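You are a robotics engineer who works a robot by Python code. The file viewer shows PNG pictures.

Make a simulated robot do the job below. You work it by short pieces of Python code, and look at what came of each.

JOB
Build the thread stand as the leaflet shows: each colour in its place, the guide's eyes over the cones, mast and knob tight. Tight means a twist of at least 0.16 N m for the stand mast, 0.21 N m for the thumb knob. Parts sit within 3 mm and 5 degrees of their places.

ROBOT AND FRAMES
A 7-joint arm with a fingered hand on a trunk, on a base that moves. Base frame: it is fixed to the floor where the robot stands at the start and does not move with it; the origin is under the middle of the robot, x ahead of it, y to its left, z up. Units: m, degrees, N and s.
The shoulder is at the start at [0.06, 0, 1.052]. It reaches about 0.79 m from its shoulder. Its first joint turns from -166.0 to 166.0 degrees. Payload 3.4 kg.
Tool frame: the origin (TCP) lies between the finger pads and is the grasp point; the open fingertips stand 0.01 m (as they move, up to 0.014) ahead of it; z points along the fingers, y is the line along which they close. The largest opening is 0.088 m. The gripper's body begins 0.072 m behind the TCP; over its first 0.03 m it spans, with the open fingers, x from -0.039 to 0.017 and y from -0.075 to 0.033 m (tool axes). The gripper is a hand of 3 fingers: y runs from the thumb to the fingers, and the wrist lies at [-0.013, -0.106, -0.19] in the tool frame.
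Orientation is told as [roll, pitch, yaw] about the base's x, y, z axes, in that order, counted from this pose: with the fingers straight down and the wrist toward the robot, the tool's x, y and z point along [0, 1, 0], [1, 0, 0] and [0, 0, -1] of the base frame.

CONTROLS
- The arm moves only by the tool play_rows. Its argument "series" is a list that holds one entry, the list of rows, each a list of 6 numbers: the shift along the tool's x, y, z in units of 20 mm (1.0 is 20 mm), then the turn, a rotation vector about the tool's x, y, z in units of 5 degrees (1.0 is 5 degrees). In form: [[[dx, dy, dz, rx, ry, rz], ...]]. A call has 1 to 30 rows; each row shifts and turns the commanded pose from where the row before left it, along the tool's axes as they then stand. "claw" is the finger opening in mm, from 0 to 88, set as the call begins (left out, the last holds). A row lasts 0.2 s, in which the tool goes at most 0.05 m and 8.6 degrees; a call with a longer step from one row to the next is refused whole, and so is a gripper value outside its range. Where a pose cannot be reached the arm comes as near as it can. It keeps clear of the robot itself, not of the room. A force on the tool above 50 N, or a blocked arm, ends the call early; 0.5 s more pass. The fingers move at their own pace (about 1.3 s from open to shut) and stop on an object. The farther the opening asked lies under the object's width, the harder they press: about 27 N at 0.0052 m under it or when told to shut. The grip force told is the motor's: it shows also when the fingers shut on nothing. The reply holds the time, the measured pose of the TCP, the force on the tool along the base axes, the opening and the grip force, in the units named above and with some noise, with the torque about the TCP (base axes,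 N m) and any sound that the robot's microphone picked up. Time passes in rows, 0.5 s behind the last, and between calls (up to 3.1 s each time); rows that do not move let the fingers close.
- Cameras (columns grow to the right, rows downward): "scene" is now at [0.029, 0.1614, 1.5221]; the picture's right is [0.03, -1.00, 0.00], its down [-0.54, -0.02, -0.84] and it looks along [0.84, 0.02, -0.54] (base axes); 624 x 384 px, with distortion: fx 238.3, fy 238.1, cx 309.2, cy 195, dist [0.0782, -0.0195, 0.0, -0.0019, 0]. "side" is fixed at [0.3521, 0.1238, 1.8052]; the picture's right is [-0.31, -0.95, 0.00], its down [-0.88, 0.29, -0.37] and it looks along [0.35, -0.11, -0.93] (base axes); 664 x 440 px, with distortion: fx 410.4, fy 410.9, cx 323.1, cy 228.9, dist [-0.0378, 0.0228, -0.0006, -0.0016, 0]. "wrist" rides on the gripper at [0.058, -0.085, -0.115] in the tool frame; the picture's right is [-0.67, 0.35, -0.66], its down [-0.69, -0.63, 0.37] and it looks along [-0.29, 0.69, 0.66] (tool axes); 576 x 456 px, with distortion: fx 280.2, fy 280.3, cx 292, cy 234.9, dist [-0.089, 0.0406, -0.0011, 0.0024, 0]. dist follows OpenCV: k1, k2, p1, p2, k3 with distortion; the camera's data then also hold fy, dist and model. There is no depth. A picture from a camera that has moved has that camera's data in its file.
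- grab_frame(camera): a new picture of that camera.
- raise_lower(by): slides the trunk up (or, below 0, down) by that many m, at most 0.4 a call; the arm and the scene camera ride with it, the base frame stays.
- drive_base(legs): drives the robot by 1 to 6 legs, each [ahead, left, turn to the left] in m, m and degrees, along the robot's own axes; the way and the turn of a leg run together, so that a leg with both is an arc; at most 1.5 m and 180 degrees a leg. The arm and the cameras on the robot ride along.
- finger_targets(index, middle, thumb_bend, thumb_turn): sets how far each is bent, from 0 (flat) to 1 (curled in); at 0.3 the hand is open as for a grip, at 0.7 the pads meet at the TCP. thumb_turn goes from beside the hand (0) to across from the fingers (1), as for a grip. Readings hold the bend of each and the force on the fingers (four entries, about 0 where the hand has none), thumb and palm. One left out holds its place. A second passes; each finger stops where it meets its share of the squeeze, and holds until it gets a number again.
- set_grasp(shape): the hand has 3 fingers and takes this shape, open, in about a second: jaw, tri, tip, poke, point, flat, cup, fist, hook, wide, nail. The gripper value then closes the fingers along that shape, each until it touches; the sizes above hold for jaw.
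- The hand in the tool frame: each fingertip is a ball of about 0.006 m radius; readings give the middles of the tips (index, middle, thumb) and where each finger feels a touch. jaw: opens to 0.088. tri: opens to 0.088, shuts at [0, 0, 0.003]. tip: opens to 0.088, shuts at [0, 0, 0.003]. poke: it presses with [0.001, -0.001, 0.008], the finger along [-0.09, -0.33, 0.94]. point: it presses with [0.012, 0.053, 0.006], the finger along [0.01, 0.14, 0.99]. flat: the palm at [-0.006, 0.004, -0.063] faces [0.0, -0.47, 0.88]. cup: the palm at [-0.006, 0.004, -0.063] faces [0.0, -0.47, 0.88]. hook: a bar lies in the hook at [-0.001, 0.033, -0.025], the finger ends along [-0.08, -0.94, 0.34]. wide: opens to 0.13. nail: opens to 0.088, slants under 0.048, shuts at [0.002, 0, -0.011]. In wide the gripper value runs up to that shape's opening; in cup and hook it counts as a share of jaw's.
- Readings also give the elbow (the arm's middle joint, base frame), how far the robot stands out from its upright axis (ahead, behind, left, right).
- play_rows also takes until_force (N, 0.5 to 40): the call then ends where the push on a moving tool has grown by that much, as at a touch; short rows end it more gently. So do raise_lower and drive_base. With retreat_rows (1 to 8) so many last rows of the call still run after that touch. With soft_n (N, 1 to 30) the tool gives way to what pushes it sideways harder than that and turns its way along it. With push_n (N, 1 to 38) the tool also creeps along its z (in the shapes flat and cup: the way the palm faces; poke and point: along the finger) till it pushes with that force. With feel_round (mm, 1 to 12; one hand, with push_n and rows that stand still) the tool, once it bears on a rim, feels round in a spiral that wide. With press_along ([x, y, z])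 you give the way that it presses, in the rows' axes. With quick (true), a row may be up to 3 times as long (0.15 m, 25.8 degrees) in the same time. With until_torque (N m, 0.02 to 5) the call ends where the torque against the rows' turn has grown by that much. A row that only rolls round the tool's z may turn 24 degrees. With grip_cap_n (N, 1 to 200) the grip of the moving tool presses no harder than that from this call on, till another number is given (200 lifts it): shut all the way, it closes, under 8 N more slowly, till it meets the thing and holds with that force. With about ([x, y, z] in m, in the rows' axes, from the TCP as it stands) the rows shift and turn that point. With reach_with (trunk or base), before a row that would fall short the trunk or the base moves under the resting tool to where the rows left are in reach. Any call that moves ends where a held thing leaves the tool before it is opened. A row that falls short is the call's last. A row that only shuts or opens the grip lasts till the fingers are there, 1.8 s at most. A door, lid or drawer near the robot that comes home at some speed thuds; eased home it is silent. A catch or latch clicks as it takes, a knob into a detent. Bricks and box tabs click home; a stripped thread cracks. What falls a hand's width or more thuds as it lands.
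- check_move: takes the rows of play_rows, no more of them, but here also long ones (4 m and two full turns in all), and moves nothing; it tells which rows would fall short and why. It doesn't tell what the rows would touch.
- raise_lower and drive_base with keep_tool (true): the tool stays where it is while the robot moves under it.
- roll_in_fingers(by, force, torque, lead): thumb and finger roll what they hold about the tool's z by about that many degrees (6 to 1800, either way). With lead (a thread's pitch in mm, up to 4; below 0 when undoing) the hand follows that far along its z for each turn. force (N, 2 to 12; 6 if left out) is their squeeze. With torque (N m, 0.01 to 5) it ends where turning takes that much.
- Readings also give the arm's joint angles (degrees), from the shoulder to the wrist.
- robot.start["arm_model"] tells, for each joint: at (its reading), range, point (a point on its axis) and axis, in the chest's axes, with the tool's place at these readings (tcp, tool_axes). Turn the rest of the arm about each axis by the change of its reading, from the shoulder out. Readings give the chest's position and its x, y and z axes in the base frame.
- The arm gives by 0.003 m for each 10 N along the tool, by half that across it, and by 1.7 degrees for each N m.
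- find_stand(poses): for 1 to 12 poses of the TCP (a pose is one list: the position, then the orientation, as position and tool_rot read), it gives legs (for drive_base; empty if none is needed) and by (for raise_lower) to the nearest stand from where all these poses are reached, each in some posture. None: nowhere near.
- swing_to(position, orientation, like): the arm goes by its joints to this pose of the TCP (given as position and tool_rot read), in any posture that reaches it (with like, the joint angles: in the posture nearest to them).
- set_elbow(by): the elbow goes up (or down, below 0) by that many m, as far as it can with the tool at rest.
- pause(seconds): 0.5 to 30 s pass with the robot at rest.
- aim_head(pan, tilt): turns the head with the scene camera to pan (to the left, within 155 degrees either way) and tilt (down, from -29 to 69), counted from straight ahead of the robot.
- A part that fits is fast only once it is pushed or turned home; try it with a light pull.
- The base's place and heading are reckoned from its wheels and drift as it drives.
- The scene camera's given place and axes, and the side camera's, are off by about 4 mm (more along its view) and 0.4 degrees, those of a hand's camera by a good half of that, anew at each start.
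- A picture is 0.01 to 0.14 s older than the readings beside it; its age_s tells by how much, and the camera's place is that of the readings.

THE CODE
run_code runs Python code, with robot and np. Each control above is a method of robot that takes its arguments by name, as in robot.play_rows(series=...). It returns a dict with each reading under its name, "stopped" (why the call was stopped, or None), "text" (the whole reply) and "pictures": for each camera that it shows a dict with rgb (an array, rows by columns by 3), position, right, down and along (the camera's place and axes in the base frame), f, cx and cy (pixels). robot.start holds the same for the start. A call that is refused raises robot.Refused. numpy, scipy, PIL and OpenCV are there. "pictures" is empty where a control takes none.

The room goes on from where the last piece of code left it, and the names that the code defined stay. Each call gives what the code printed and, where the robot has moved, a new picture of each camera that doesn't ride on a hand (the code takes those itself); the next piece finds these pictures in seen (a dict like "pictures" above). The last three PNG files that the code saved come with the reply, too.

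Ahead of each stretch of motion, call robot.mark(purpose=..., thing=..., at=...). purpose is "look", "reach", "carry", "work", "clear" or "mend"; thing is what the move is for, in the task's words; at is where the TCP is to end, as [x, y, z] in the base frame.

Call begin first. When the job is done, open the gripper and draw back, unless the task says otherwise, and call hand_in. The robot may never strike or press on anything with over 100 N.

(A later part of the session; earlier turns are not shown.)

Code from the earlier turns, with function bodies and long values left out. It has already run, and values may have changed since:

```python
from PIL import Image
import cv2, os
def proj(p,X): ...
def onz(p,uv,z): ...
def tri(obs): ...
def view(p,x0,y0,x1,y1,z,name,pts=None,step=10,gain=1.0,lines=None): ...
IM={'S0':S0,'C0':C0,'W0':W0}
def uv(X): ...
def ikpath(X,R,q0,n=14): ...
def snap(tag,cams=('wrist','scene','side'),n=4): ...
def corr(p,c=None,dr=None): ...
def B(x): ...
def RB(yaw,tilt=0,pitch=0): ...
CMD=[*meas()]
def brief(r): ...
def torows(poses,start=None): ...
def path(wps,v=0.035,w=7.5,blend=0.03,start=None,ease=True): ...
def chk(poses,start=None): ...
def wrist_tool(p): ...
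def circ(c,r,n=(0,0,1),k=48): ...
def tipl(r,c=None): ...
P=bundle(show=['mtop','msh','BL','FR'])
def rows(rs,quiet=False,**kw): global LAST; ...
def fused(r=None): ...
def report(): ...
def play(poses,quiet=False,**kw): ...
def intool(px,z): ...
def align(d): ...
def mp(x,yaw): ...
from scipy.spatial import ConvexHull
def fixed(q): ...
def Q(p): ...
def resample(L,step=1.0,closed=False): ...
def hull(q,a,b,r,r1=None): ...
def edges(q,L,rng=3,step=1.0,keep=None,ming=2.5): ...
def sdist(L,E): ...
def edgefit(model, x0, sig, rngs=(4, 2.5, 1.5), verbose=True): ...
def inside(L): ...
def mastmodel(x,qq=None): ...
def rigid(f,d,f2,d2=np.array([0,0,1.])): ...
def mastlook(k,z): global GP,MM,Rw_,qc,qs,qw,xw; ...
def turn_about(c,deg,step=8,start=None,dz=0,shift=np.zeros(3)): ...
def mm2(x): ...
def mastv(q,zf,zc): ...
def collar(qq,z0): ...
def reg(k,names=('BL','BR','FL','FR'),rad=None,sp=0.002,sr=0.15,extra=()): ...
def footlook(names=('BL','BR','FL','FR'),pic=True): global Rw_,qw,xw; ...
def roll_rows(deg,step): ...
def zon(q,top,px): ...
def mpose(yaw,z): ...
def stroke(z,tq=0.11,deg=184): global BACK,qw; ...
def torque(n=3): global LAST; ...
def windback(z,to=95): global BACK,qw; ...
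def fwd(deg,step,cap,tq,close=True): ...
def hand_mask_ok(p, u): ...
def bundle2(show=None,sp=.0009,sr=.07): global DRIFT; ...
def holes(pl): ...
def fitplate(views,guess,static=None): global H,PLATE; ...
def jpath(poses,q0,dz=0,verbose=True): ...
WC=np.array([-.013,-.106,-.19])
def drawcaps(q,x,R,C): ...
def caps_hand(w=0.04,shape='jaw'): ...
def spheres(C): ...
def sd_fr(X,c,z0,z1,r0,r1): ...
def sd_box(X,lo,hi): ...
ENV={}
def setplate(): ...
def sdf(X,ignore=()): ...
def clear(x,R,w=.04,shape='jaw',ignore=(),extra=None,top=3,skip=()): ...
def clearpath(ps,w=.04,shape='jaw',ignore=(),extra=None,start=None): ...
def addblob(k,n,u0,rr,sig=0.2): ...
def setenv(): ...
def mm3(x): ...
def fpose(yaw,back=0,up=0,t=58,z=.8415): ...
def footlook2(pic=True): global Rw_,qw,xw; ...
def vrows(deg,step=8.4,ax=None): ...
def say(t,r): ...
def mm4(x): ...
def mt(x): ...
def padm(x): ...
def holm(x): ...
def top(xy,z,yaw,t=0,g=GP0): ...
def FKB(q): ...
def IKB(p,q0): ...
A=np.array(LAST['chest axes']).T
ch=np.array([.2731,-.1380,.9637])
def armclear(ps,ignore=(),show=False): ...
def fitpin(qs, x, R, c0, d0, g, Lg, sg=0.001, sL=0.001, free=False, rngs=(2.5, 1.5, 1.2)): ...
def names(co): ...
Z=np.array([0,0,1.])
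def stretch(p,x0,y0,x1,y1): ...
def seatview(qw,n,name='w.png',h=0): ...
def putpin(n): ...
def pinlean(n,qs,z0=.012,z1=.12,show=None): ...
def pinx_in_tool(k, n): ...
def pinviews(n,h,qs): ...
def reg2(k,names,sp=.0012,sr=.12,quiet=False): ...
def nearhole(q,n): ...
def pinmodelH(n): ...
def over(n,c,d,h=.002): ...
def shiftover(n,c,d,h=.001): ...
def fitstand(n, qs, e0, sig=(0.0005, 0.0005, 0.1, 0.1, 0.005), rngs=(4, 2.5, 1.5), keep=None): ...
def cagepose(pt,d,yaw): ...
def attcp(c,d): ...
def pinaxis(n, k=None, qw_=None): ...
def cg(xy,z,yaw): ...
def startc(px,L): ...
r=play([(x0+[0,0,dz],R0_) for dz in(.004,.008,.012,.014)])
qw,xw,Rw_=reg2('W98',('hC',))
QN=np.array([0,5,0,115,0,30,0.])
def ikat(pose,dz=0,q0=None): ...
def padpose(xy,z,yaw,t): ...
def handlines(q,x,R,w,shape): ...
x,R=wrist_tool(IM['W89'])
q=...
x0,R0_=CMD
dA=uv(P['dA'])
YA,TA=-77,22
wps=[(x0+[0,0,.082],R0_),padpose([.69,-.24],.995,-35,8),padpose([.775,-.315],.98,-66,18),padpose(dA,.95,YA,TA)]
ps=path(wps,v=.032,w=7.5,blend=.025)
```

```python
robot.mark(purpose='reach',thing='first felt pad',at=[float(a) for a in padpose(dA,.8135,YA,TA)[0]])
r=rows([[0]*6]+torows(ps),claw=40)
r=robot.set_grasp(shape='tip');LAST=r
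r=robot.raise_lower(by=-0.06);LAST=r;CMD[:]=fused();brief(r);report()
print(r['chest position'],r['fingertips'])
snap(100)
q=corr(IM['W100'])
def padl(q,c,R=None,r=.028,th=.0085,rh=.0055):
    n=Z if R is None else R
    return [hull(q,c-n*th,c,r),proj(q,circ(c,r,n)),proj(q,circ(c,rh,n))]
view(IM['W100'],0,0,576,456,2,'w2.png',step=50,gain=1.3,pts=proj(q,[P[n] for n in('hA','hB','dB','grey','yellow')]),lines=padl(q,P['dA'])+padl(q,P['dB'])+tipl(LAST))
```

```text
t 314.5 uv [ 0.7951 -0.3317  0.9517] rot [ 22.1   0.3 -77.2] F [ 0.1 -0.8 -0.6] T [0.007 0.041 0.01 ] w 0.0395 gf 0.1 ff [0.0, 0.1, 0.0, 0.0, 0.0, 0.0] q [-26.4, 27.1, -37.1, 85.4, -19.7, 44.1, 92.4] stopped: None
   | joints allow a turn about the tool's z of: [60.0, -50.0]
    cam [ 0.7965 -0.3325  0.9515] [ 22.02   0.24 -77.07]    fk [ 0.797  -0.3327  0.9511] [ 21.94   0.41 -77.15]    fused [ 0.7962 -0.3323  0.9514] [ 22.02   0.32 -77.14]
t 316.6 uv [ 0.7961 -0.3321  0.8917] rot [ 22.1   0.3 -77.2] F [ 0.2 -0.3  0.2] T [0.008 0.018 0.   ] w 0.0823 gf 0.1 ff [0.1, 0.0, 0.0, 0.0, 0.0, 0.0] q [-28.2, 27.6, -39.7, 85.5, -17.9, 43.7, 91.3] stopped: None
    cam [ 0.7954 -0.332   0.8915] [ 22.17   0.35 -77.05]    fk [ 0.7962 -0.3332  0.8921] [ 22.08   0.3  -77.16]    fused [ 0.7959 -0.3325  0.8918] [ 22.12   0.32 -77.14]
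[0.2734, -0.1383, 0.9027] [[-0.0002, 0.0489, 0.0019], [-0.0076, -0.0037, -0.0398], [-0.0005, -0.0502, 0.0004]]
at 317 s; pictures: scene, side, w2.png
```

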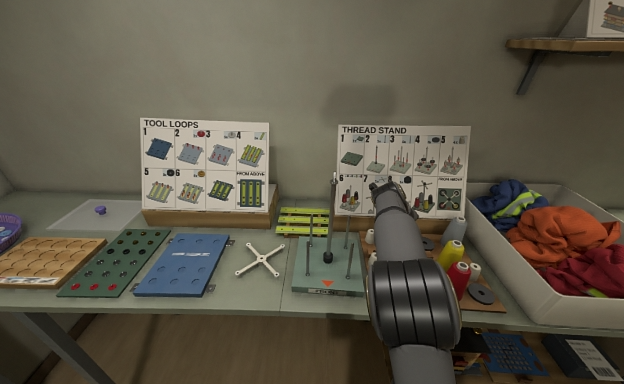

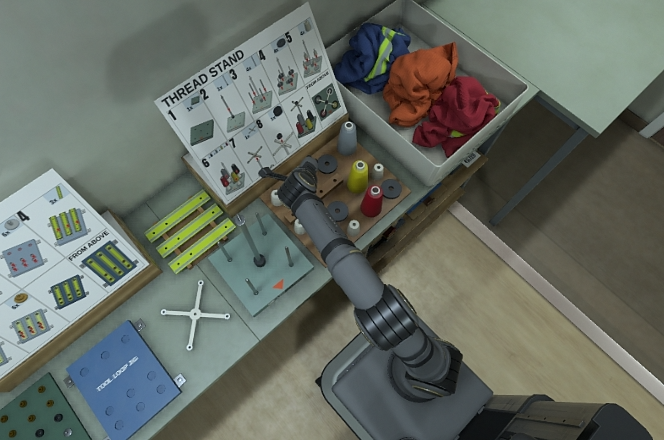

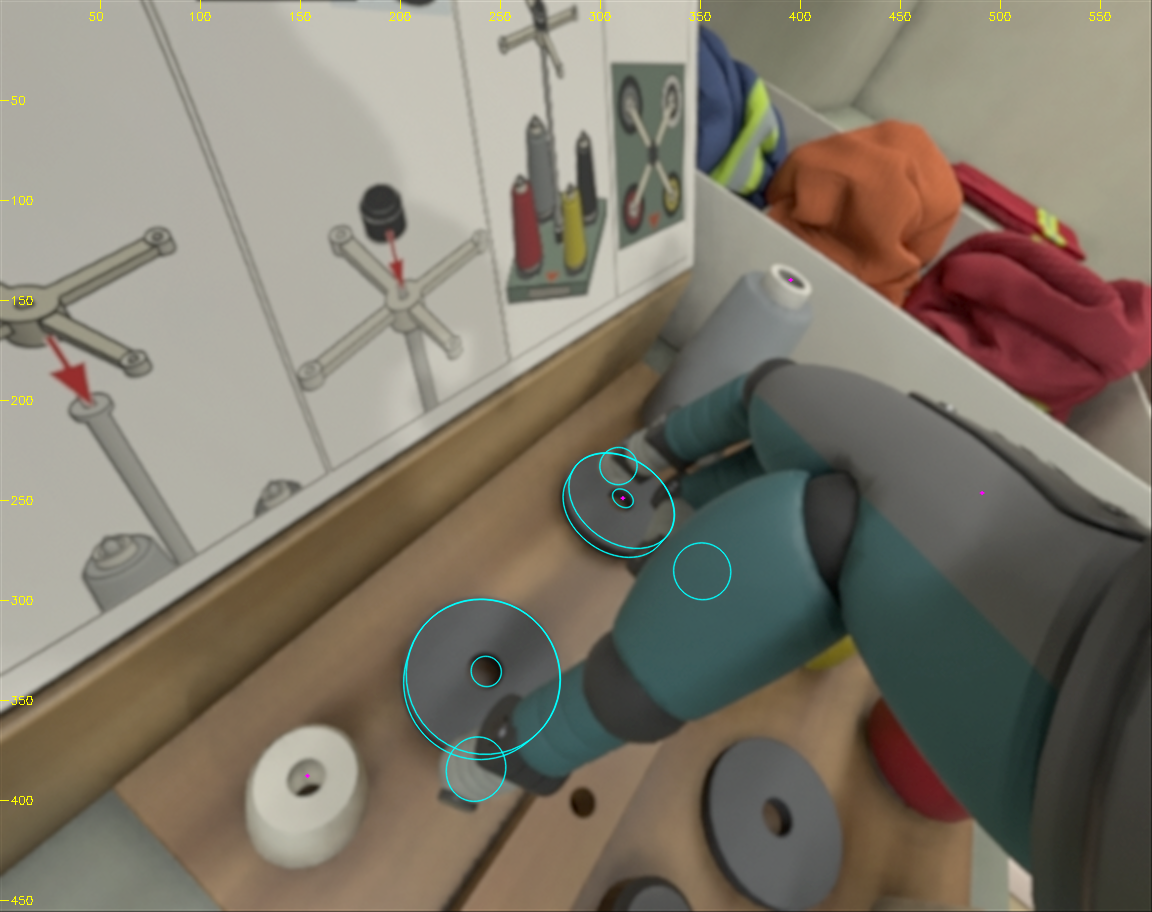

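```python
ch=np.array([.2731,-.1381,.9027])
def handmask(p,m=3):
    # keep edges away from the finger outlines
    q=corr(p) if not p.get('done') else p;x,R=wrist_tool(p) if not p.get('done') else p['xR']
    return None
def fingerkeep(q,x,R,r=None,m=3):
    r=r or LAST;T=np.array(r['fingertips']);w=T[0,1]-T[2,1]-.012
    C=[c for c in caps_hand(w,r['shape'] if r['shape']=='tip' else 'jaw') if c[3] in('tip','fing','thumb','mid')]
    Hs=[]
    for a,b,rad,n in C:
        X=np.vstack([proj(q,circ(x+R@c_,rad+.0012,x+R@c_-q['position'],20)) for c_ in(a,b)]);Hs.append(X[ConvexHull(X).vertices].astype(np.float32))
    return lambda u: all(cv2.pointPolygonTest(h,(float(u[0]),float(u[1])),True)<-m for h in Hs)
def fitpad(q,x,R,c0,n0=Z,sig=(.003,.003,.001,.0001,.0001,.0005,.0005),keep2=None,r0=.028,rh=.0055,show='w.png'):
    k=fingerkeep(q,x,R);kk=k if keep2 is None else (lambda u:k(u) and keep2(u))
    a=np.cross(n0,[1,0,0]);a/=np.linalg.norm(a);b=np.cross(n0,a)
    def un(e): n=n0+a*e[3]+b*e[4];return c0+e[:3],n/np.linalg.norm(n)
    def model(e):
        c,n=un(e);return [(q,hull(q,c-n*.0085,c,r0+e[5]),kk,1),(q,proj(q,circ(c,rh+e[6],n)),kk,1)]
    e,E=edgefit(model,np.zeros(7),np.array(sig),rngs=(4,2,1.2),verbose=False);c,n=un(e)
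    print('pad top centre',uv(c),'tilt',np.degrees(uv(n)[:2]).round(1),'r',round(r0+e[5],4),'hole',round(rh+e[6],4),'in tool',(R.T@(c-x)).round(4),(R.T@n).round(3),[len(i) for i in E])
    if show:
        u=proj(q,c)[0];h=.036/np.linalg.norm(c-q['position'])*q['f']*1.2
        view(q,u[0]-h,u[1]-h,u[0]+h,u[1]+h,450/h,show,gain=1.4,lines=[m[1] for m in model(e)],pts=np.vstack(E)[::3])
    return c,n
xw,Rw_=wrist_tool(IM['W100']);qw=fixed(corr(IM['W100']))
c,n=fitpad(qw,xw,Rw_,P['dA'],sig=(.003,.003,.0007,.001,.001,.001,.001));print(uv(P['dA']))
qs_=fixed(corr(IM['S100']));qc,_,_=reg2('C100',('gB','gR','g0'))
q93=reg2('W93',('FR','hC'))[0];q82=reg2('W82',('BR','hA'))[0];q64=reg2('W64',('FR','gB','gR','g0'))[0]
LEAN={}
LEAN['BL']=pinlean('BL',[(qs_,1),(qc,1),(q93,1),(q82,1),(q64,1)])
LEAN['FL']=pinlean('FL',[(qs_,1),(qc,1),(q93,1)])
LEAN['BR']=pinlean('BR',[(qs_,1),(qc,1),(q93,1)])
LEAN['FR']=pinlean('FR',[(qs_,1),(qc,1)],show='s.png')
```

```text
pad top centre [ 0.8004 -0.3305  0.8167] tilt [ 0. -0.] r 0.0277 hole 0.0056 in tool [-0.0235  0.      0.0712] [ 0.377 -0.006 -0.926] [146, 30]
[ 0.7991 -0.3293  0.8167]
skip gB [-0.3271  4.286 ]
C100 shift mm [ 0.0469 -0.0352  0.0365] rot [-0.003  -0.0071 -0.0016] res [ 0.2 -0.1 -0.1  0.1]
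  tool [ 0.3341 -0.0672  1.2669] [ 47.5093  -8.6981 -18.661 ]
W93 shift mm [-0.1693  0.5256 -0.1273] rot [ 0.0196  0.0058 -0.0093] res [-0.1 -0.   0.   0.1]
  tool [ 0.6441 -0.1731  0.9236] [ -1.7816  -9.0138 -13.4983]
W82 shift mm [-1.3992  0.5314  0.5398] rot [-0.0107  0.0164 -0.0127] res [-0.4 -0.1  0.9  0.2]
  tool [ 0.7524 -0.1754  0.9235] [-2.0088 -8.8022 15.1559]
W64 shift mm [ 0.7185  0.2682 -0.2581] rot [ 0.0477 -0.0373 -0.0464] res [-0.2  0.   0.2  0.1 -0.   0.1  0.2 -0.4]
  tool [ 0.653  -0.061   0.9618] [  0.0798  -0.1343 -15.0554]
BL lean deg [-0.04 -0.66] top off mm [-0.5 -1.4]
FL lean deg [1.29 0.69] top off mm [2.9 2.3]
BR lean deg [ 5.08 -1.35] top off mm [11.4 -2.3]
FR lean deg [ 2.73 -0.75] top off mm [ 6.1 -1.7]
at 317 s; pictures: w.png, s.png
```

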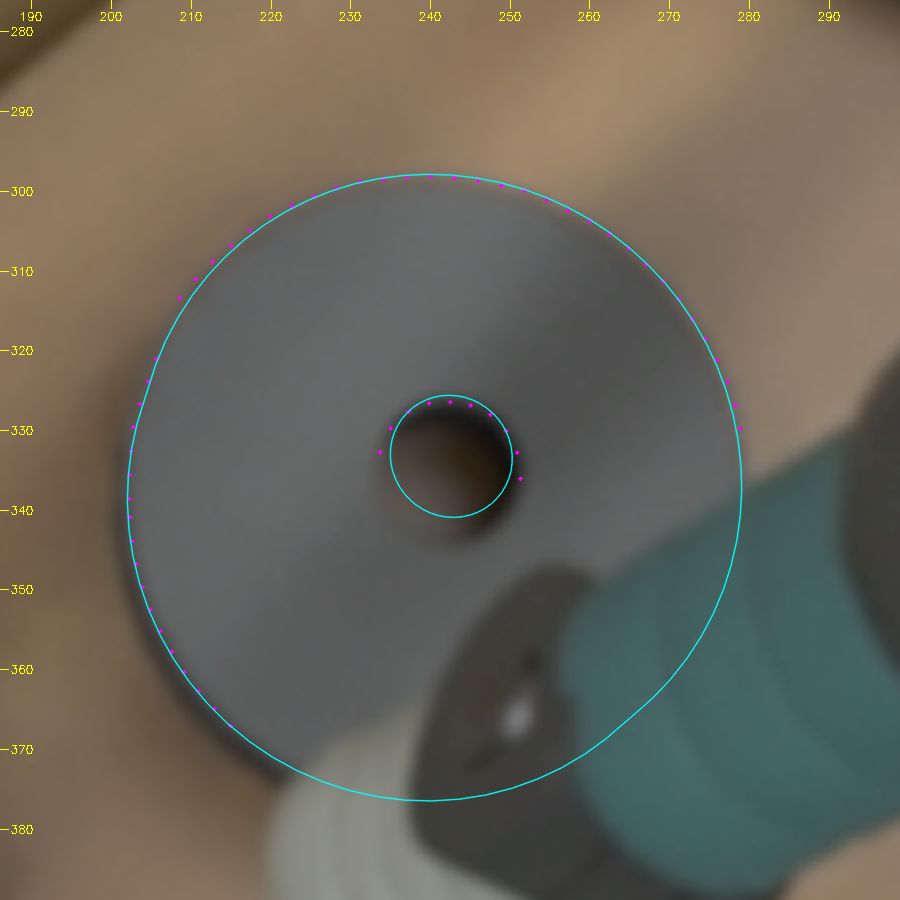

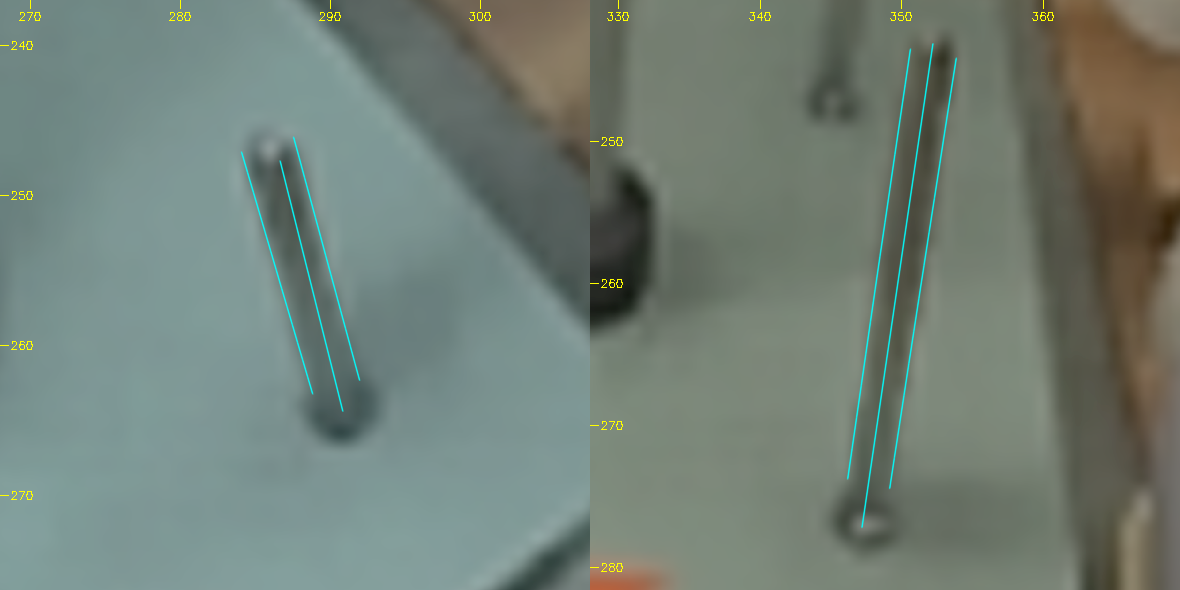

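```python
def padpose(xy,z,yaw,t,p=0):
    R=RB(yaw,t,p);return (B([xy[0],xy[1],z])-R@np.array([0.0003,0,.002]),R)
print(RB(0,0,2)[:,1]@Z)
CMD[:]=xw,Rw_
ps=path([padpose(dA,.86,YA,TA),padpose(dA,.8215,YA,TA)],v=.016)
clearpath(ps,w=.07,shape='tip',ignore=('dA','tray','table'))
r=play(ps,claw=66,grip_cap_n=5);print(r['fingertips'])
snap(101,('wrist',))
xw,Rw_=wrist_tool(IM['W101']);qw=fixed(corr(IM['W101']))
view(qw,170,190,390,410,4.5,'w.png',step=20,gain=1.4,lines=padl(qw,P['dA'],rh=.0065)+tipl(LAST))
for t in r['fingertips']: print(uv(CMD[0]+CMD[1]@t))
```

```text
-0.03489949670250097
clearance [(12.4, 'hA', 'tip', 5), (16.8, 'rack', 'thumb', 5), (25.1, 'leaflet', 'tip', 2), (29.5, 'black', 'wrist', 5), (34.5, 'dB', 'tip', 5)]
t 318.3 uv [ 0.7981 -0.3289  0.8235] rot [ 22.1  -0.3 -77.2] F [-0.1 -0.4 -0.6] T [-0.001  0.022  0.02 ] w 0.066 gf 0.1 ff [0.1, 0.1, 0.0, 0.0, 0.0, 0.0] q [-29.4, 34.1, -40.2, 91.0, -18.6, 34.3, 97.6] stopped: None
   | joints allow a turn about the tool's z of: [70.0, -190.0]
    cam [ 0.7999 -0.3296  0.8228] [ 22.03  -0.28 -77.03]    fk [ 0.7992 -0.3295  0.8235] [ 21.98  -0.15 -77.12]    fused [ 0.7991 -0.3294  0.8233] [ 22.04  -0.24 -77.12]
    aim [ 0.7981 -0.3296  0.8232]
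[[0.0003, 0.0381, 0.0031], [-0.0075, -0.003, -0.0392], [0.0001, -0.0398, 0.0024]]
[ 0.809  -0.3662  0.8207]
[ 0.7772 -0.3311  0.8568]
[ 0.7912 -0.2904  0.8209]
at 318 s; pictures: scene, side, w.png
```

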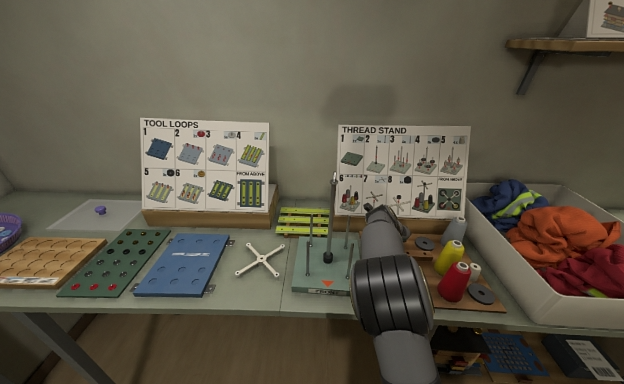

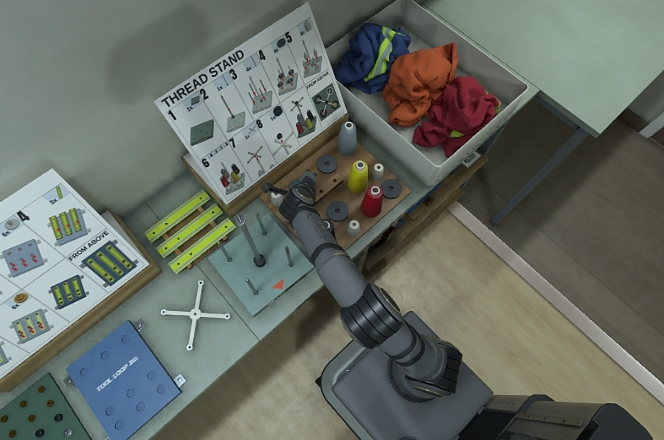

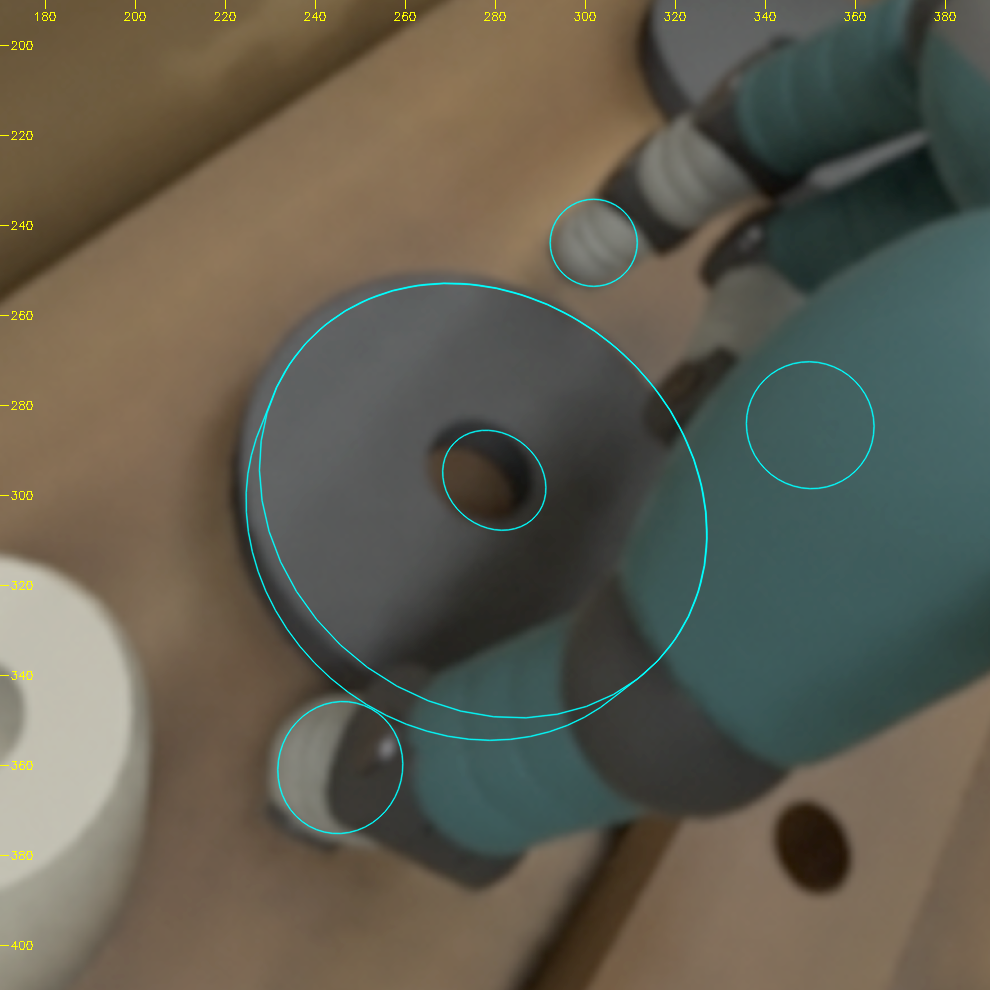

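```python
x0,R0_=CMD;x0=x0+B([.0005,-.0008,0])
r=play([(x0-[0,0,dz],R0_) for dz in(.003,.0055,.0075,.009)],until_force=2);print(r['fingertips'],r.get('touch'))
for t in r['fingertips']: print(uv(CMD[0]+CMD[1]@t))
if r.get('touch'):
    for t in r['touch']:
        if t is not None: print('touch',uv(CMD[0]+CMD[1]@t))
```

```text
t 319.7 uv [ 0.7993 -0.331   0.8182] rot [ 22.1  -0.3 -77.2] F [0.1 0.1 0.5] T [-0.01   0.026  0.01 ] w 0.0657 gf 0.0 ff [0.1, 0.0, 0.1, 0.1, 0.0, 0.0] q [-28.9, 34.8, -40.0, 91.0, -18.4, 33.5, 97.7] stopped: stopped in row 4: the force on the tool changed by as much as was asked; the commanded pose now lies on the row's line, as far along as the tool got
   | joints allow a turn about the tool's z of: [70.0, -190.0]
   | stopped in row 4: the force on the tool changed by as much as was asked; the commanded pose now lies on the row's line, as far along as the tool got
    cam [ 0.7996 -0.3323  0.818 ] [ 21.96  -0.26 -77.05]    fk [ 0.8003 -0.3317  0.8185] [ 22.07  -0.13 -77.13]    fused [ 0.7998 -0.3317  0.8182] [ 22.04  -0.23 -77.13]
    aim [ 0.7996 -0.3302  0.8143]
[[0.0003, 0.0381, 0.0031], [-0.0075, -0.003, -0.0392], [0.0001, -0.0398, 0.0024]] None
[ 0.8097 -0.3685  0.8156]
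[ 0.778  -0.3334  0.8517]
[ 0.7919 -0.2927  0.8159]
at 320 s; pictures: scene, side
```

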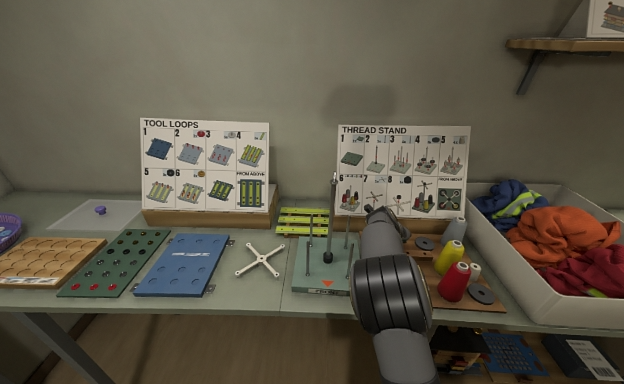

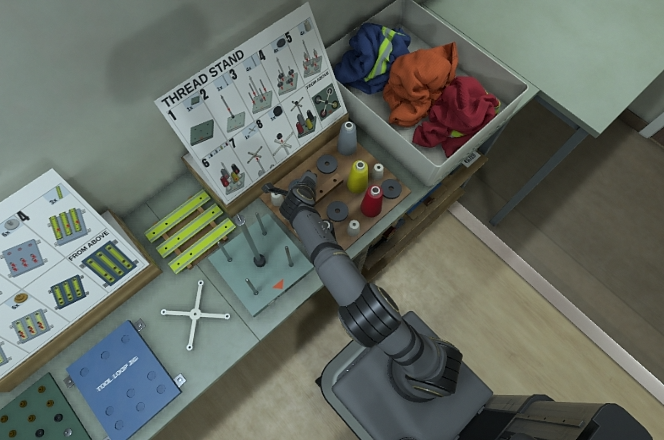

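```python
def tdown(): return [float(a) for a in CMD[1].T@-Z]
r=rows([[0]*6]*7,claw=0,grip_cap_n=5,push_n=3,press_along=tdown());print(r['fingertips'],r.get('touch'))
for t in r['fingertips']: print(uv(CMD[0]+CMD[1]@t))
for t in r.get('touch') or []:
    if t is not None: print('touch',uv(CMD[0]+CMD[1]@t))
snap(102,('wrist',))
xw,Rw_=wrist_tool(IM['W102']);qw=fixed(corr(IM['W102']))
view(qw,190,210,370,390,5.5,'w.png',step=20,gain=1.6,lines=padl(qw,P['dA'],rh=.0065)+tipl(LAST))
```

```text
t 322.3 uv [ 0.7995 -0.3305  0.8176] rot [ 22.1  -0.  -77.3] F [-0.4  1.   2.7] T [ 0.056  0.052 -0.03 ] w 0.0534 gf 5.3 ff [4.4, 0.0, 0.1, 0.1, 6.0, 0.1] q [-29.0, 34.7, -40.1, 91.3, -18.4, 33.4, 97.8] stopped: None
   | mean force: [-0.5, 0.42, 3.39]
   | touch: [[-0.0007, 0.0279, 0.0033], -, [-0.001, -0.0344, 0.0051]]
   | joints allow a turn about the tool's z of: [70.0, -190.0]
    cam [ 0.7988 -0.3314  0.8183] [ 22.01  -0.19 -77.1 ]    fk [ 0.799  -0.3319  0.818 ] [ 22.06  -0.06 -77.24]    fused [ 0.7991 -0.3313  0.818 ] [ 22.06  -0.08 -77.22]
[[0.0008, 0.0311, 0.0024], [-0.0081, -0.0034, -0.0482], [0.0017, -0.0347, 0.0028]] [[-0.0007, 0.0279, 0.0033], None, [-0.001, -0.0344, 0.0051]]
[ 0.8076 -0.3612  0.8161]
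[ 0.7733 -0.3336  0.8596]
[ 0.794  -0.2969  0.816 ]
touch [ 0.8058 -0.3584  0.8147]
touch [ 0.7924 -0.2975  0.8128]
at 322 s; pictures: scene, side, w.png
```

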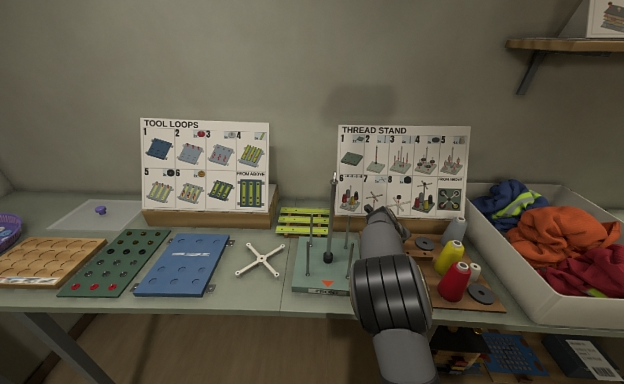

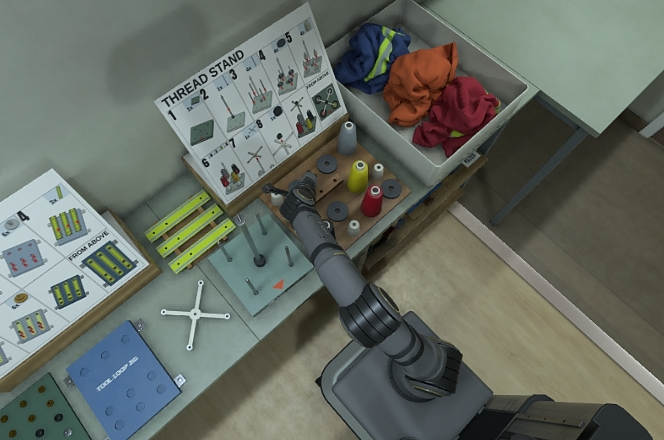

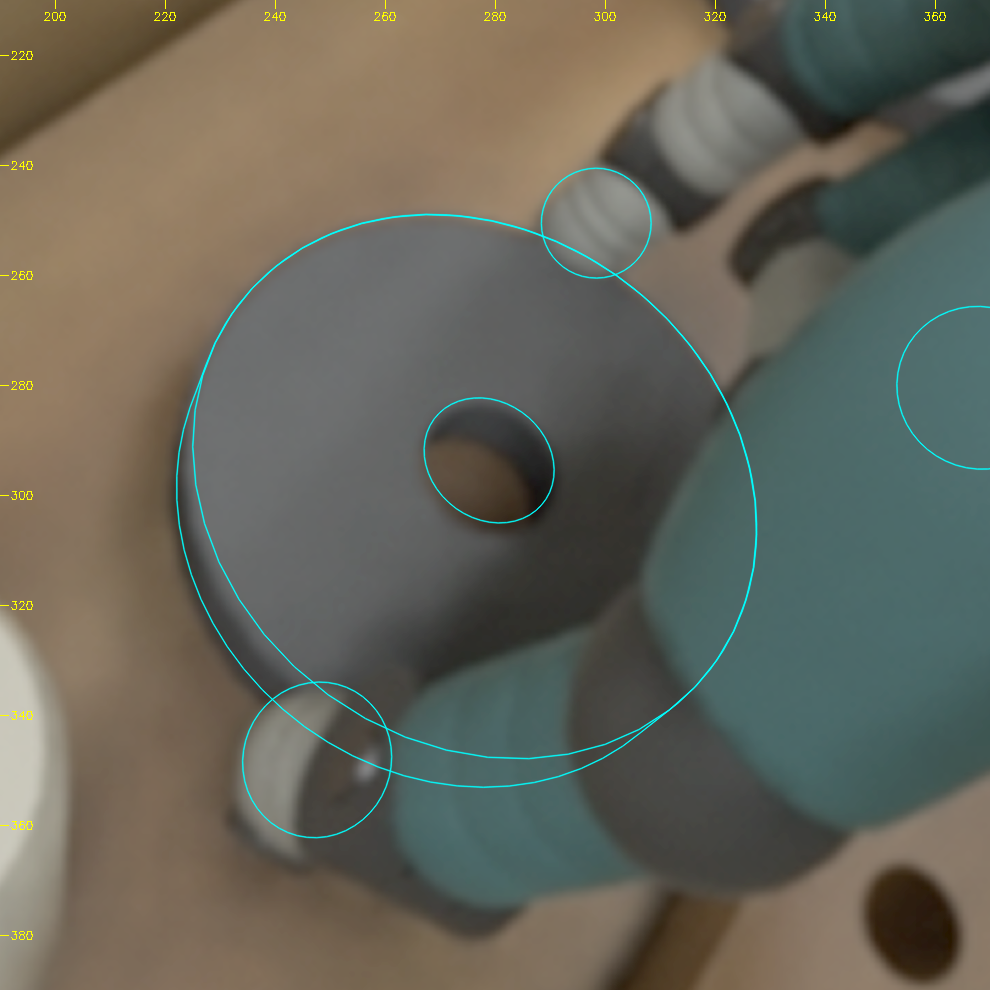

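```python
robot.mark(purpose='carry',thing='first felt pad',at=[float(a) for a in padpose(uv(P['BL']),.833,-88,24)[0]])
x0,R0_=CMD
r=play([(x0+[0,0,dz],R0_) for dz in(.005,.012)]);print(r['fingertips'],r.get('touch'))
snap(103,('wrist',))
xw,Rw_=wrist_tool(IM['W103']);qw=fixed(corr(IM['W103']))
def fitpad(q,x,R,c0,n0=Z,sig=(.002,.002,.001,.03,.03),show='w.png',keep2=None):
    k=fingerkeep(q,x,R);kk=k if keep2 is None else (lambda u:k(u) and keep2(u))
    a=np.cross(n0,[1,0,0]);a/=np.linalg.norm(a);b=np.cross(n0,a)
    def un(e): n=n0+a*e[3]+b*e[4];return c0+e[:3],n/np.linalg.norm(n)
    def model(e):
        c,n=un(e);return [(q,hull(q,c-n*.0078,c-n*.0004,.028),kk,1),(q,proj(q,circ(c,.0065,n)),kk,1)]
    e,E=edgefit(model,np.zeros(5),np.array(sig),rngs=(3,2,1.2),verbose=False);c,n=un(e)
    print('pad top centre',uv(c),'tilt',np.degrees(uv(n)[:2]).round(1),'in tool',(R.T@(c-x)).round(4),(R.T@n).round(3),[len(i) for i in E])
    if show:
        u=proj(q,c)[0];h=.036/np.linalg.norm(c-q['position'])*q['f']*1.2
        view(q,u[0]-h,u[1]-h,u[0]+h,u[1]+h,450/h,show,gain=1.6,lines=[m[1] for m in model(e)],pts=np.vstack(E)[::3])
    return c,n
x2,R2=wrist_tool(IM['W102']);PIT=R2.T@(P['dA']-x2)+[0,-.0005,0];PN=R2.T@Z;print(PIT,PN)
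c,n=fitpad(qw,xw,Rw_,xw+Rw_@PIT,Rw_@PN)
for t in r.get('touch') or []:
    if t is not None: print('touch below top',(c-(xw+Rw_@t))@n)
```

```text
t 323.2 uv [ 0.7994 -0.3299  0.8277] rot [ 22.   -0.2 -77.1] F [ 0.   0.1 -0.2] T [ 0.01  -0.026 -0.02 ] w 0.0534 gf 5.5 ff [4.4, 0.0, 0.1, 0.1, 4.4, 0.0] q [-29.1, 33.8, -40.1, 90.5, -18.4, 34.8, 97.0] stopped: None
   | touch: [[0.0003, 0.0268, 0.0032], -, [-0.0015, -0.0305, 0.0019]]
   | joints allow a turn about the tool's z of: [70.0, -190.0]
    cam [ 0.7992 -0.3309  0.8269] [ 22.    -0.17 -77.05]    fk [ 0.8    -0.3306  0.8277] [ 22.03  -0.12 -77.1 ]    fused [ 0.7995 -0.3305  0.8275] [ 22.01  -0.17 -77.09]
    aim [ 0.7991 -0.3313  0.83  ]
[[0.0008, 0.0311, 0.0024], [-0.0081, -0.0034, -0.0482], [0.0002, -0.0353, 0.0024]] [[0.0003, 0.0268, 0.0032], None, [-0.0015, -0.0305, 0.0019]]
[ 0.0001 -0.0025  0.0018] [ 0.3748  0.0032 -0.9271]
pad top centre [ 0.7983 -0.3263  0.8286] tilt [-0.3  0.5] in tool [ 0.0008 -0.0048 -0.0015] [ 0.372 -0.007 -0.928] [115, 75]
touch below top 0.004787966071757576
touch below top 0.0038523790629038275
at 323 s; pictures: scene, side, w.png
```

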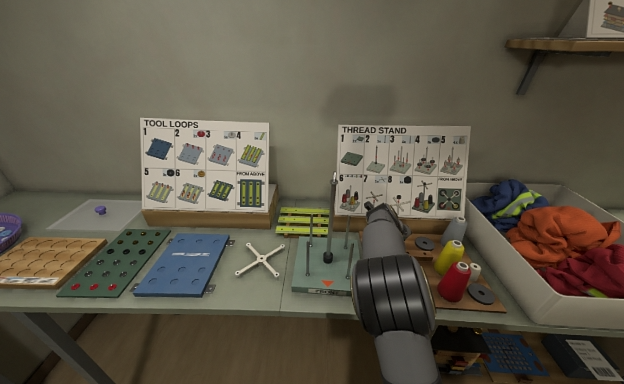

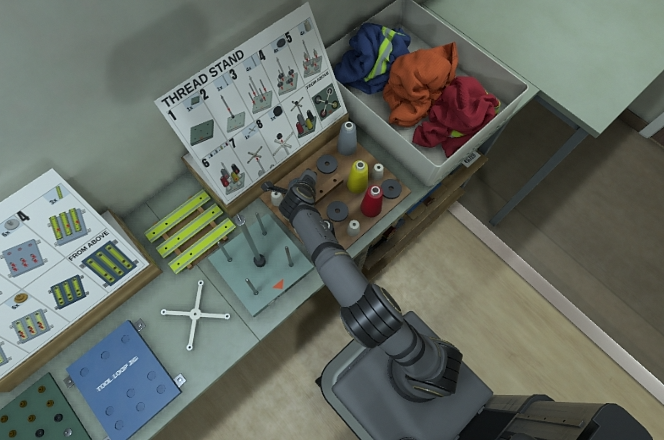

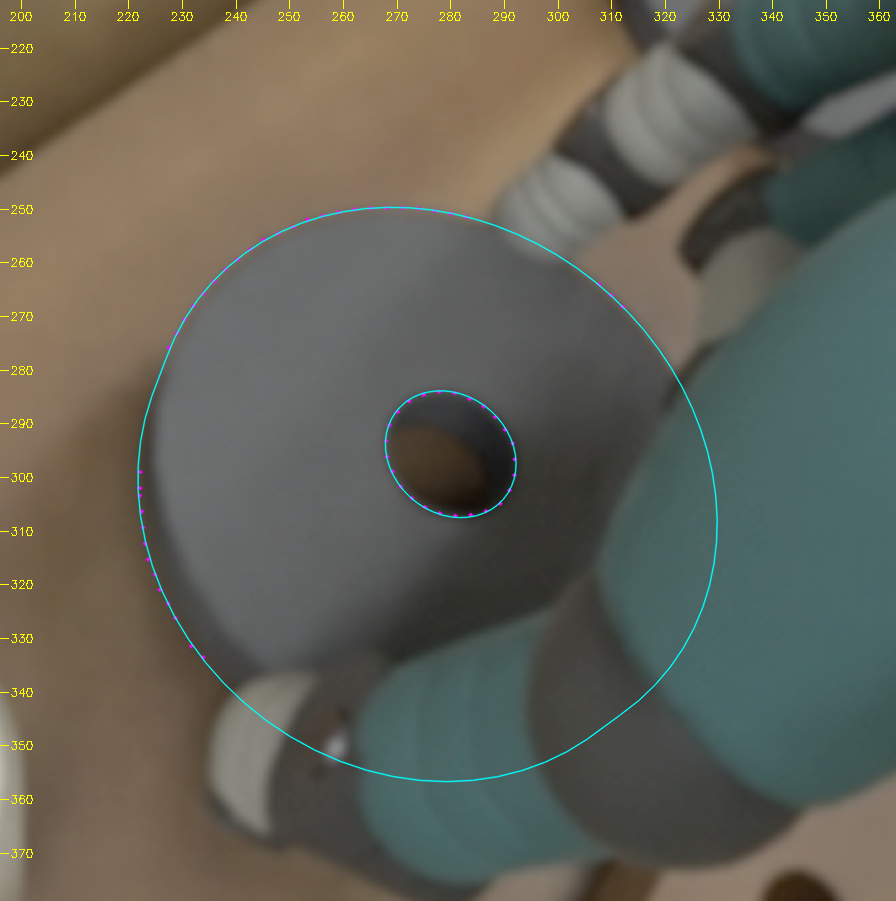

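```python
PIT=np.array([-.0004,-.002,.0016])
snap(104,('side','scene'),n=8)
qs_=fixed(corr(IM['S104']));qc,_,_=reg2('C104',('gR','g0','gF','gL'))
rowsI=[]
for nm,q,h in(('S',qs_,6),('C',qc,6),('93',q93,20),('82',q82,20),('64',q64,20)):
    o=[]
    for n in('FL','FR','BL','BR'):
        T_=P[n]+[0,0,.128];u=proj(q,T_)[0]
        if not(0<u[0]<q['rgb'].shape[1] and 0<u[1]<q['rgb'].shape[0]) or (T_-q['position'])@q['along']<0: o.append(np.zeros((240,240,3),np.uint8));continue
        L=[proj(q,circ(T_,.0024)),hull(q,T_-[0,0,.03],T_-[0,0,.006],.004),hull(q,T_-[0,0,.006],T_,.004,.0024)]
        o.append(cv2.resize(view(q,int(u[0]-h),int(u[1]-h),int(u[0]-h)+2*h,int(u[1]-h)+2*h,120/h,None,step=5 if h<10 else 10,gain=1.3,lines=L),(240,240)))
    rowsI.append(np.hstack(o))
Image.fromarray(np.vstack(rowsI)).save('w.png')
```

```text
C104 shift mm [ 0.0173 -0.0543 -0.0196] rot [-0.0093 -0.0006  0.0075] res [ 0.1 -0.2 -0.2 -0.1  0.4  0.2 -0.3  0.1]
  tool [ 0.334  -0.0672  1.267 ] [ 47.5012  -8.694  -18.652 ]
at 323 s; pictures: w.png
```

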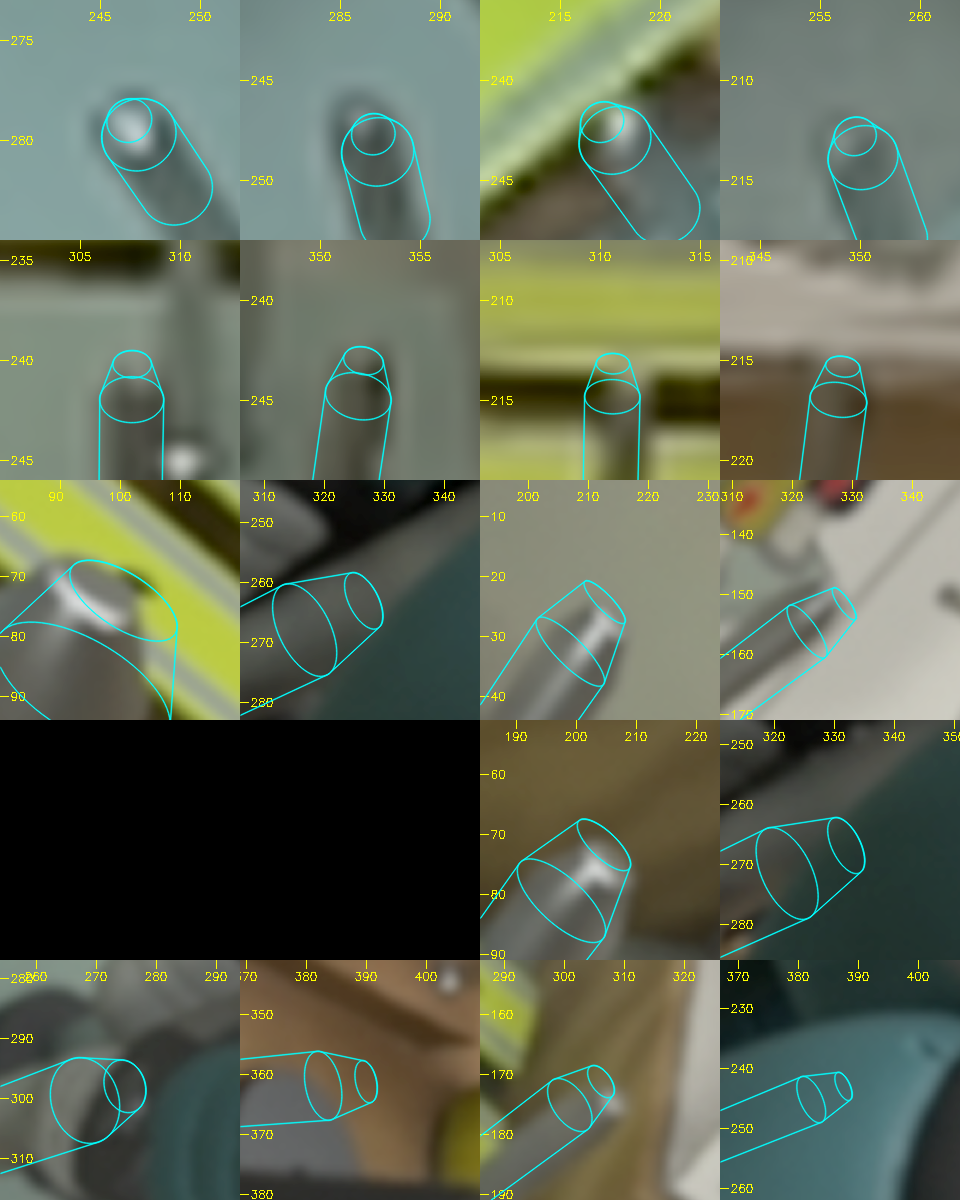

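```python
TOP={}
T_=tri([(qs_,(218.2,242.1)),(q93,(212.7,28)),(q82,(204.8,73.7)),(q64,(308,174.5))]);print('BL',uv(T_[0]),uv(T_[0]-P['BL']),T_[1]);TOP['BL']=T_[0]
T_=tri([(qs_,(246.4,279.3)),(q93,(94.5,72.3))]);print('FL',uv(T_[0]),uv(T_[0]-P['FL']),T_[1]);TOP['FL']=T_[0]
T_=tri([(qs_,(256.2,212.9)),(q93,(325,152))]);print('BR',uv(T_[0]),uv(T_[0]-P['BR']),T_[1]);TOP['BR']=T_[0]
zt=np.mean([TOP[n][2] for n in TOP]);print(zt)
for n,u in(('FR',(285.8,246.7)),('BL',(218.2,242.1)),('FL',(246.4,279.3)),('BR',(256.2,212.9))):
    X=onz(qs_,u,zt);print(n,uv(X-P[n]))
    if n=='FR': TOP[n]=X
print(uv(onz(qc,(352.8,243.3),zt)-P['FR']))
```

```text
BL [ 0.7591 -0.0689  0.953 ] [-0.0019 -0.0018  0.128 ] [array([0.1, 0.1]), array([ 1.5, -0.5]), array([-0.8,  0.8]), array([-0.6, -0.3])]
FL [ 0.6507 -0.0621  0.9527] [-0.0006  0.0009  0.1277] [array([-0.1,  0.2]), array([1.9, 0.7])]
BR [ 0.7589 -0.1763  0.95  ] [0.002  0.0006 0.125 ] [array([-0.,  0.]), array([0., 0.])]
0.9518986716777222
FR [ 0.0033 -0.0003  0.1269]
BL [-0.0012 -0.0019  0.1269]
FL [-0.0001  0.0004  0.1269]
BR [0.0011 0.0009 0.1269]
[ 0.0002 -0.0017  0.1269]
at 323 s; pictures: none, as the robot has not moved
```

```python
for n,o in(('BL',(-.0017,-.0018)),('FL',(-.0004,.0007)),('BR',(.001,.0008)),('FR',(.0024,-.0007))): TOP[n]=P[n]+B([o[0],o[1],.1275])
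def held(xyz,yaw,t,off):
    R=RB(yaw,t);return (B(xyz)-R@off,R)
def padx(off,n):
    a=np.cross(n,[0,1,0]);a/=np.linalg.norm(a);b=np.cross(n,a);c=off-n*.004
    pts=[c+.0245*(np.cos(t)*a+np.sin(t)*b) for t in np.linspace(0,2*np.pi,17)]
    return [(p,q,.005,'pad') for p,q in zip(pts,pts[1:])]
ENV.pop('dA',None)
CMD[:]=fused();x0,R0_=CMD
tb=uv(TOP['BL'])
wps=[(x0+[0,0,.05],R0_),held([.755,-.315,.955],-76,22,PIT),held([.672,-.25,.985],-72,23,PIT),held([.648,-.13,.985],-74,23,PIT),held([.695,-.04,.983],-84,23,PIT),held([tb[0]-.008,tb[1]+.012,.978],-88,23,PIT),held([tb[0],tb[1],.9665],-88,23,PIT)]
ps=path(wps,v=.03,blend=.025);print(len(ps));clearpath(ps,w=.056,shape='tip',extra=padx(PIT,PN),ignore=('tray','table'));armclear(ps);chk(ps)
```

```text
20
clearance [(9.5, 'mast', 'pad', 14), (10.5, 'rack', 'pad', 0), (14.5, 'pinBL', 'pad', 18), (16.9, 'leaflet', 'pad', 1), (17.5, 'hA', 'tip', 0)]
forearm [(93, 'collar', 19), (93, 'mast', 19), (144, 'pinFL', 19)] j6 41.0 96.0 end [-33.  38.  -0.  49. -43.  95. 126.] maxstep 25.0
20 every row is in reach
fingertips at the last pose, as now bent (base frame): [[0.736, 0.219, 0.967], [0.696, 0.237, 1.01], [0.706, 0.277, 0.967]]
at 323 s; pictures: scene, side
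```

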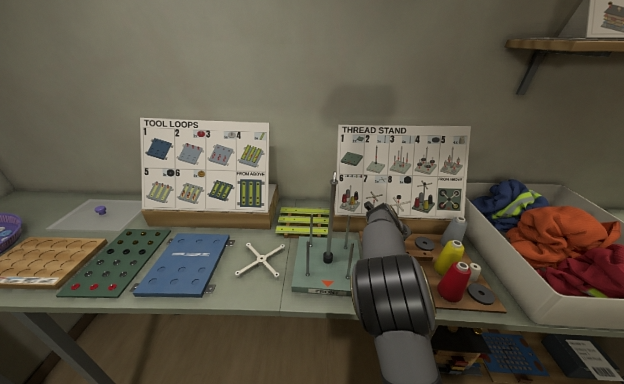

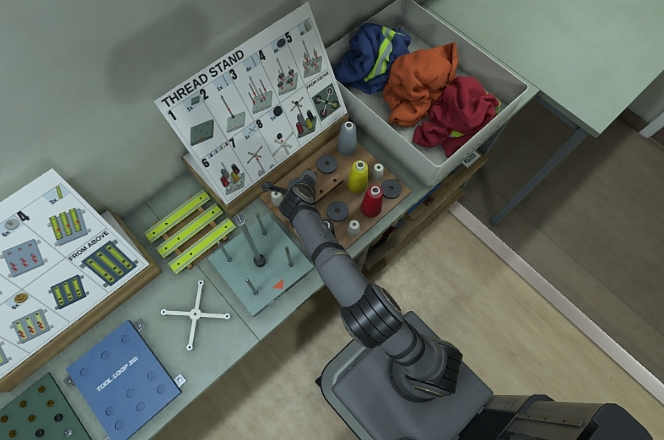

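```python
wps=[(x0+[0,0,.05],R0_),held([.755,-.315,.955],-76,22,PIT),held([.668,-.25,.985],-72,23,PIT),held([.638,-.125,.985],-74,23,PIT),held([.68,-.035,.984],-83,23,PIT),held([tb[0]-.012,tb[1]+.022,.979],-88,23,PIT),held([tb[0],tb[1],.9665],-88,23,PIT)]
ps=path(wps,v=.03,blend=.025);print(len(ps));clearpath(ps,w=.056,shape='tip',extra=padx(PIT,PN),ignore=('tray','table'))
r=play(ps);print(r['fingertips'],r.get('touch'))
snap(105)
q=corr(IM['W105']);xw,Rw_=wrist_tool(IM['W105'])
def pinl(q,n): 
    d=TOP[n]-P[n];d/=np.linalg.norm(d)
    return [hull(q,P[n],P[n]+d*.003,.006),hull(q,P[n]+d*.003,TOP[n]-d*.006,.004),proj(q,circ(TOP[n],.0024))]
view(IM['W105'],100,150,480,456,3,'w2.png',step=20,gain=1.3,lines=padl(q,xw+Rw_@PIT,Rw_@PN,r=.0287,rh=.0066)+pinl(q,'BL')+pinl(q,'BR')+pinl(q,'FR'))
q=corr(IM['S105']);u=proj(q,TOP['BL'])[0]
view(q,u[0]-30,u[1]-30,u[0]+30,u[1]+30,12,'s.png',gain=1.3,lines=padl(q,xw+Rw_@PIT,Rw_@PN,r=.0287,rh=.0066)+pinl(q,'BL'))
q=corr(IM['C105']);u=proj(q,TOP['BL'])[0]
view(q,u[0]-30,u[1]-30,u[0]+30,u[1]+30,12,'c.png',gain=1.3,lines=padl(q,xw+Rw_@PIT,Rw_@PN,r=.0287,rh=.0066)+pinl(q,'BL'))
```

```text
21
clearance [(10.5, 'rack', 'pad', 0), (13.2, 'pinBL', 'pad', 19), (13.6, 'mast', 'palm', 20), (16.8, 'leaflet', 'pad', 1), (17.5, 'hA', 'tip', 0)]
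t 328.7 uv [ 0.7609 -0.0721  0.9688] rot [ 22.8  -0.2 -87.9] F [ 0.4  0.1 -0.5] T [-0.012 -0.027 -0.05 ] w 0.0534 gf 4.5 ff [4.5, 0.1, 0.1, 0.0, 4.4, 0.0] q [-42.4, 39.4, -20.8, 48.2, -29.5, 91.6, 120.6] stopped: None
   | touch: [[-0.0007, 0.0276, 0.0027], -, [-0.0005, -0.0304, 0.0019]]
   | joints allow a turn about the tool's z of: [10.0, -90.0]
    cam [ 0.7596 -0.0739  0.9683] [ 22.8   -0.1  -87.77]    fk [ 0.7607 -0.0736  0.9696] [ 22.82   0.01 -87.88]    fused [ 0.7604 -0.0732  0.9689] [ 22.8   -0.1  -87.86]
    aim [ 0.7592 -0.071   0.9681]
[[0.0001, 0.0312, 0.0036], [-0.0078, -0.0014, -0.048], [0.0017, -0.0341, 0.0015]] [[-0.0007, 0.0276, 0.0027], None, [-0.0005, -0.0304, 0.0019]]
at 329 s; pictures: scene, side, w2.png, s.png, c.png
```

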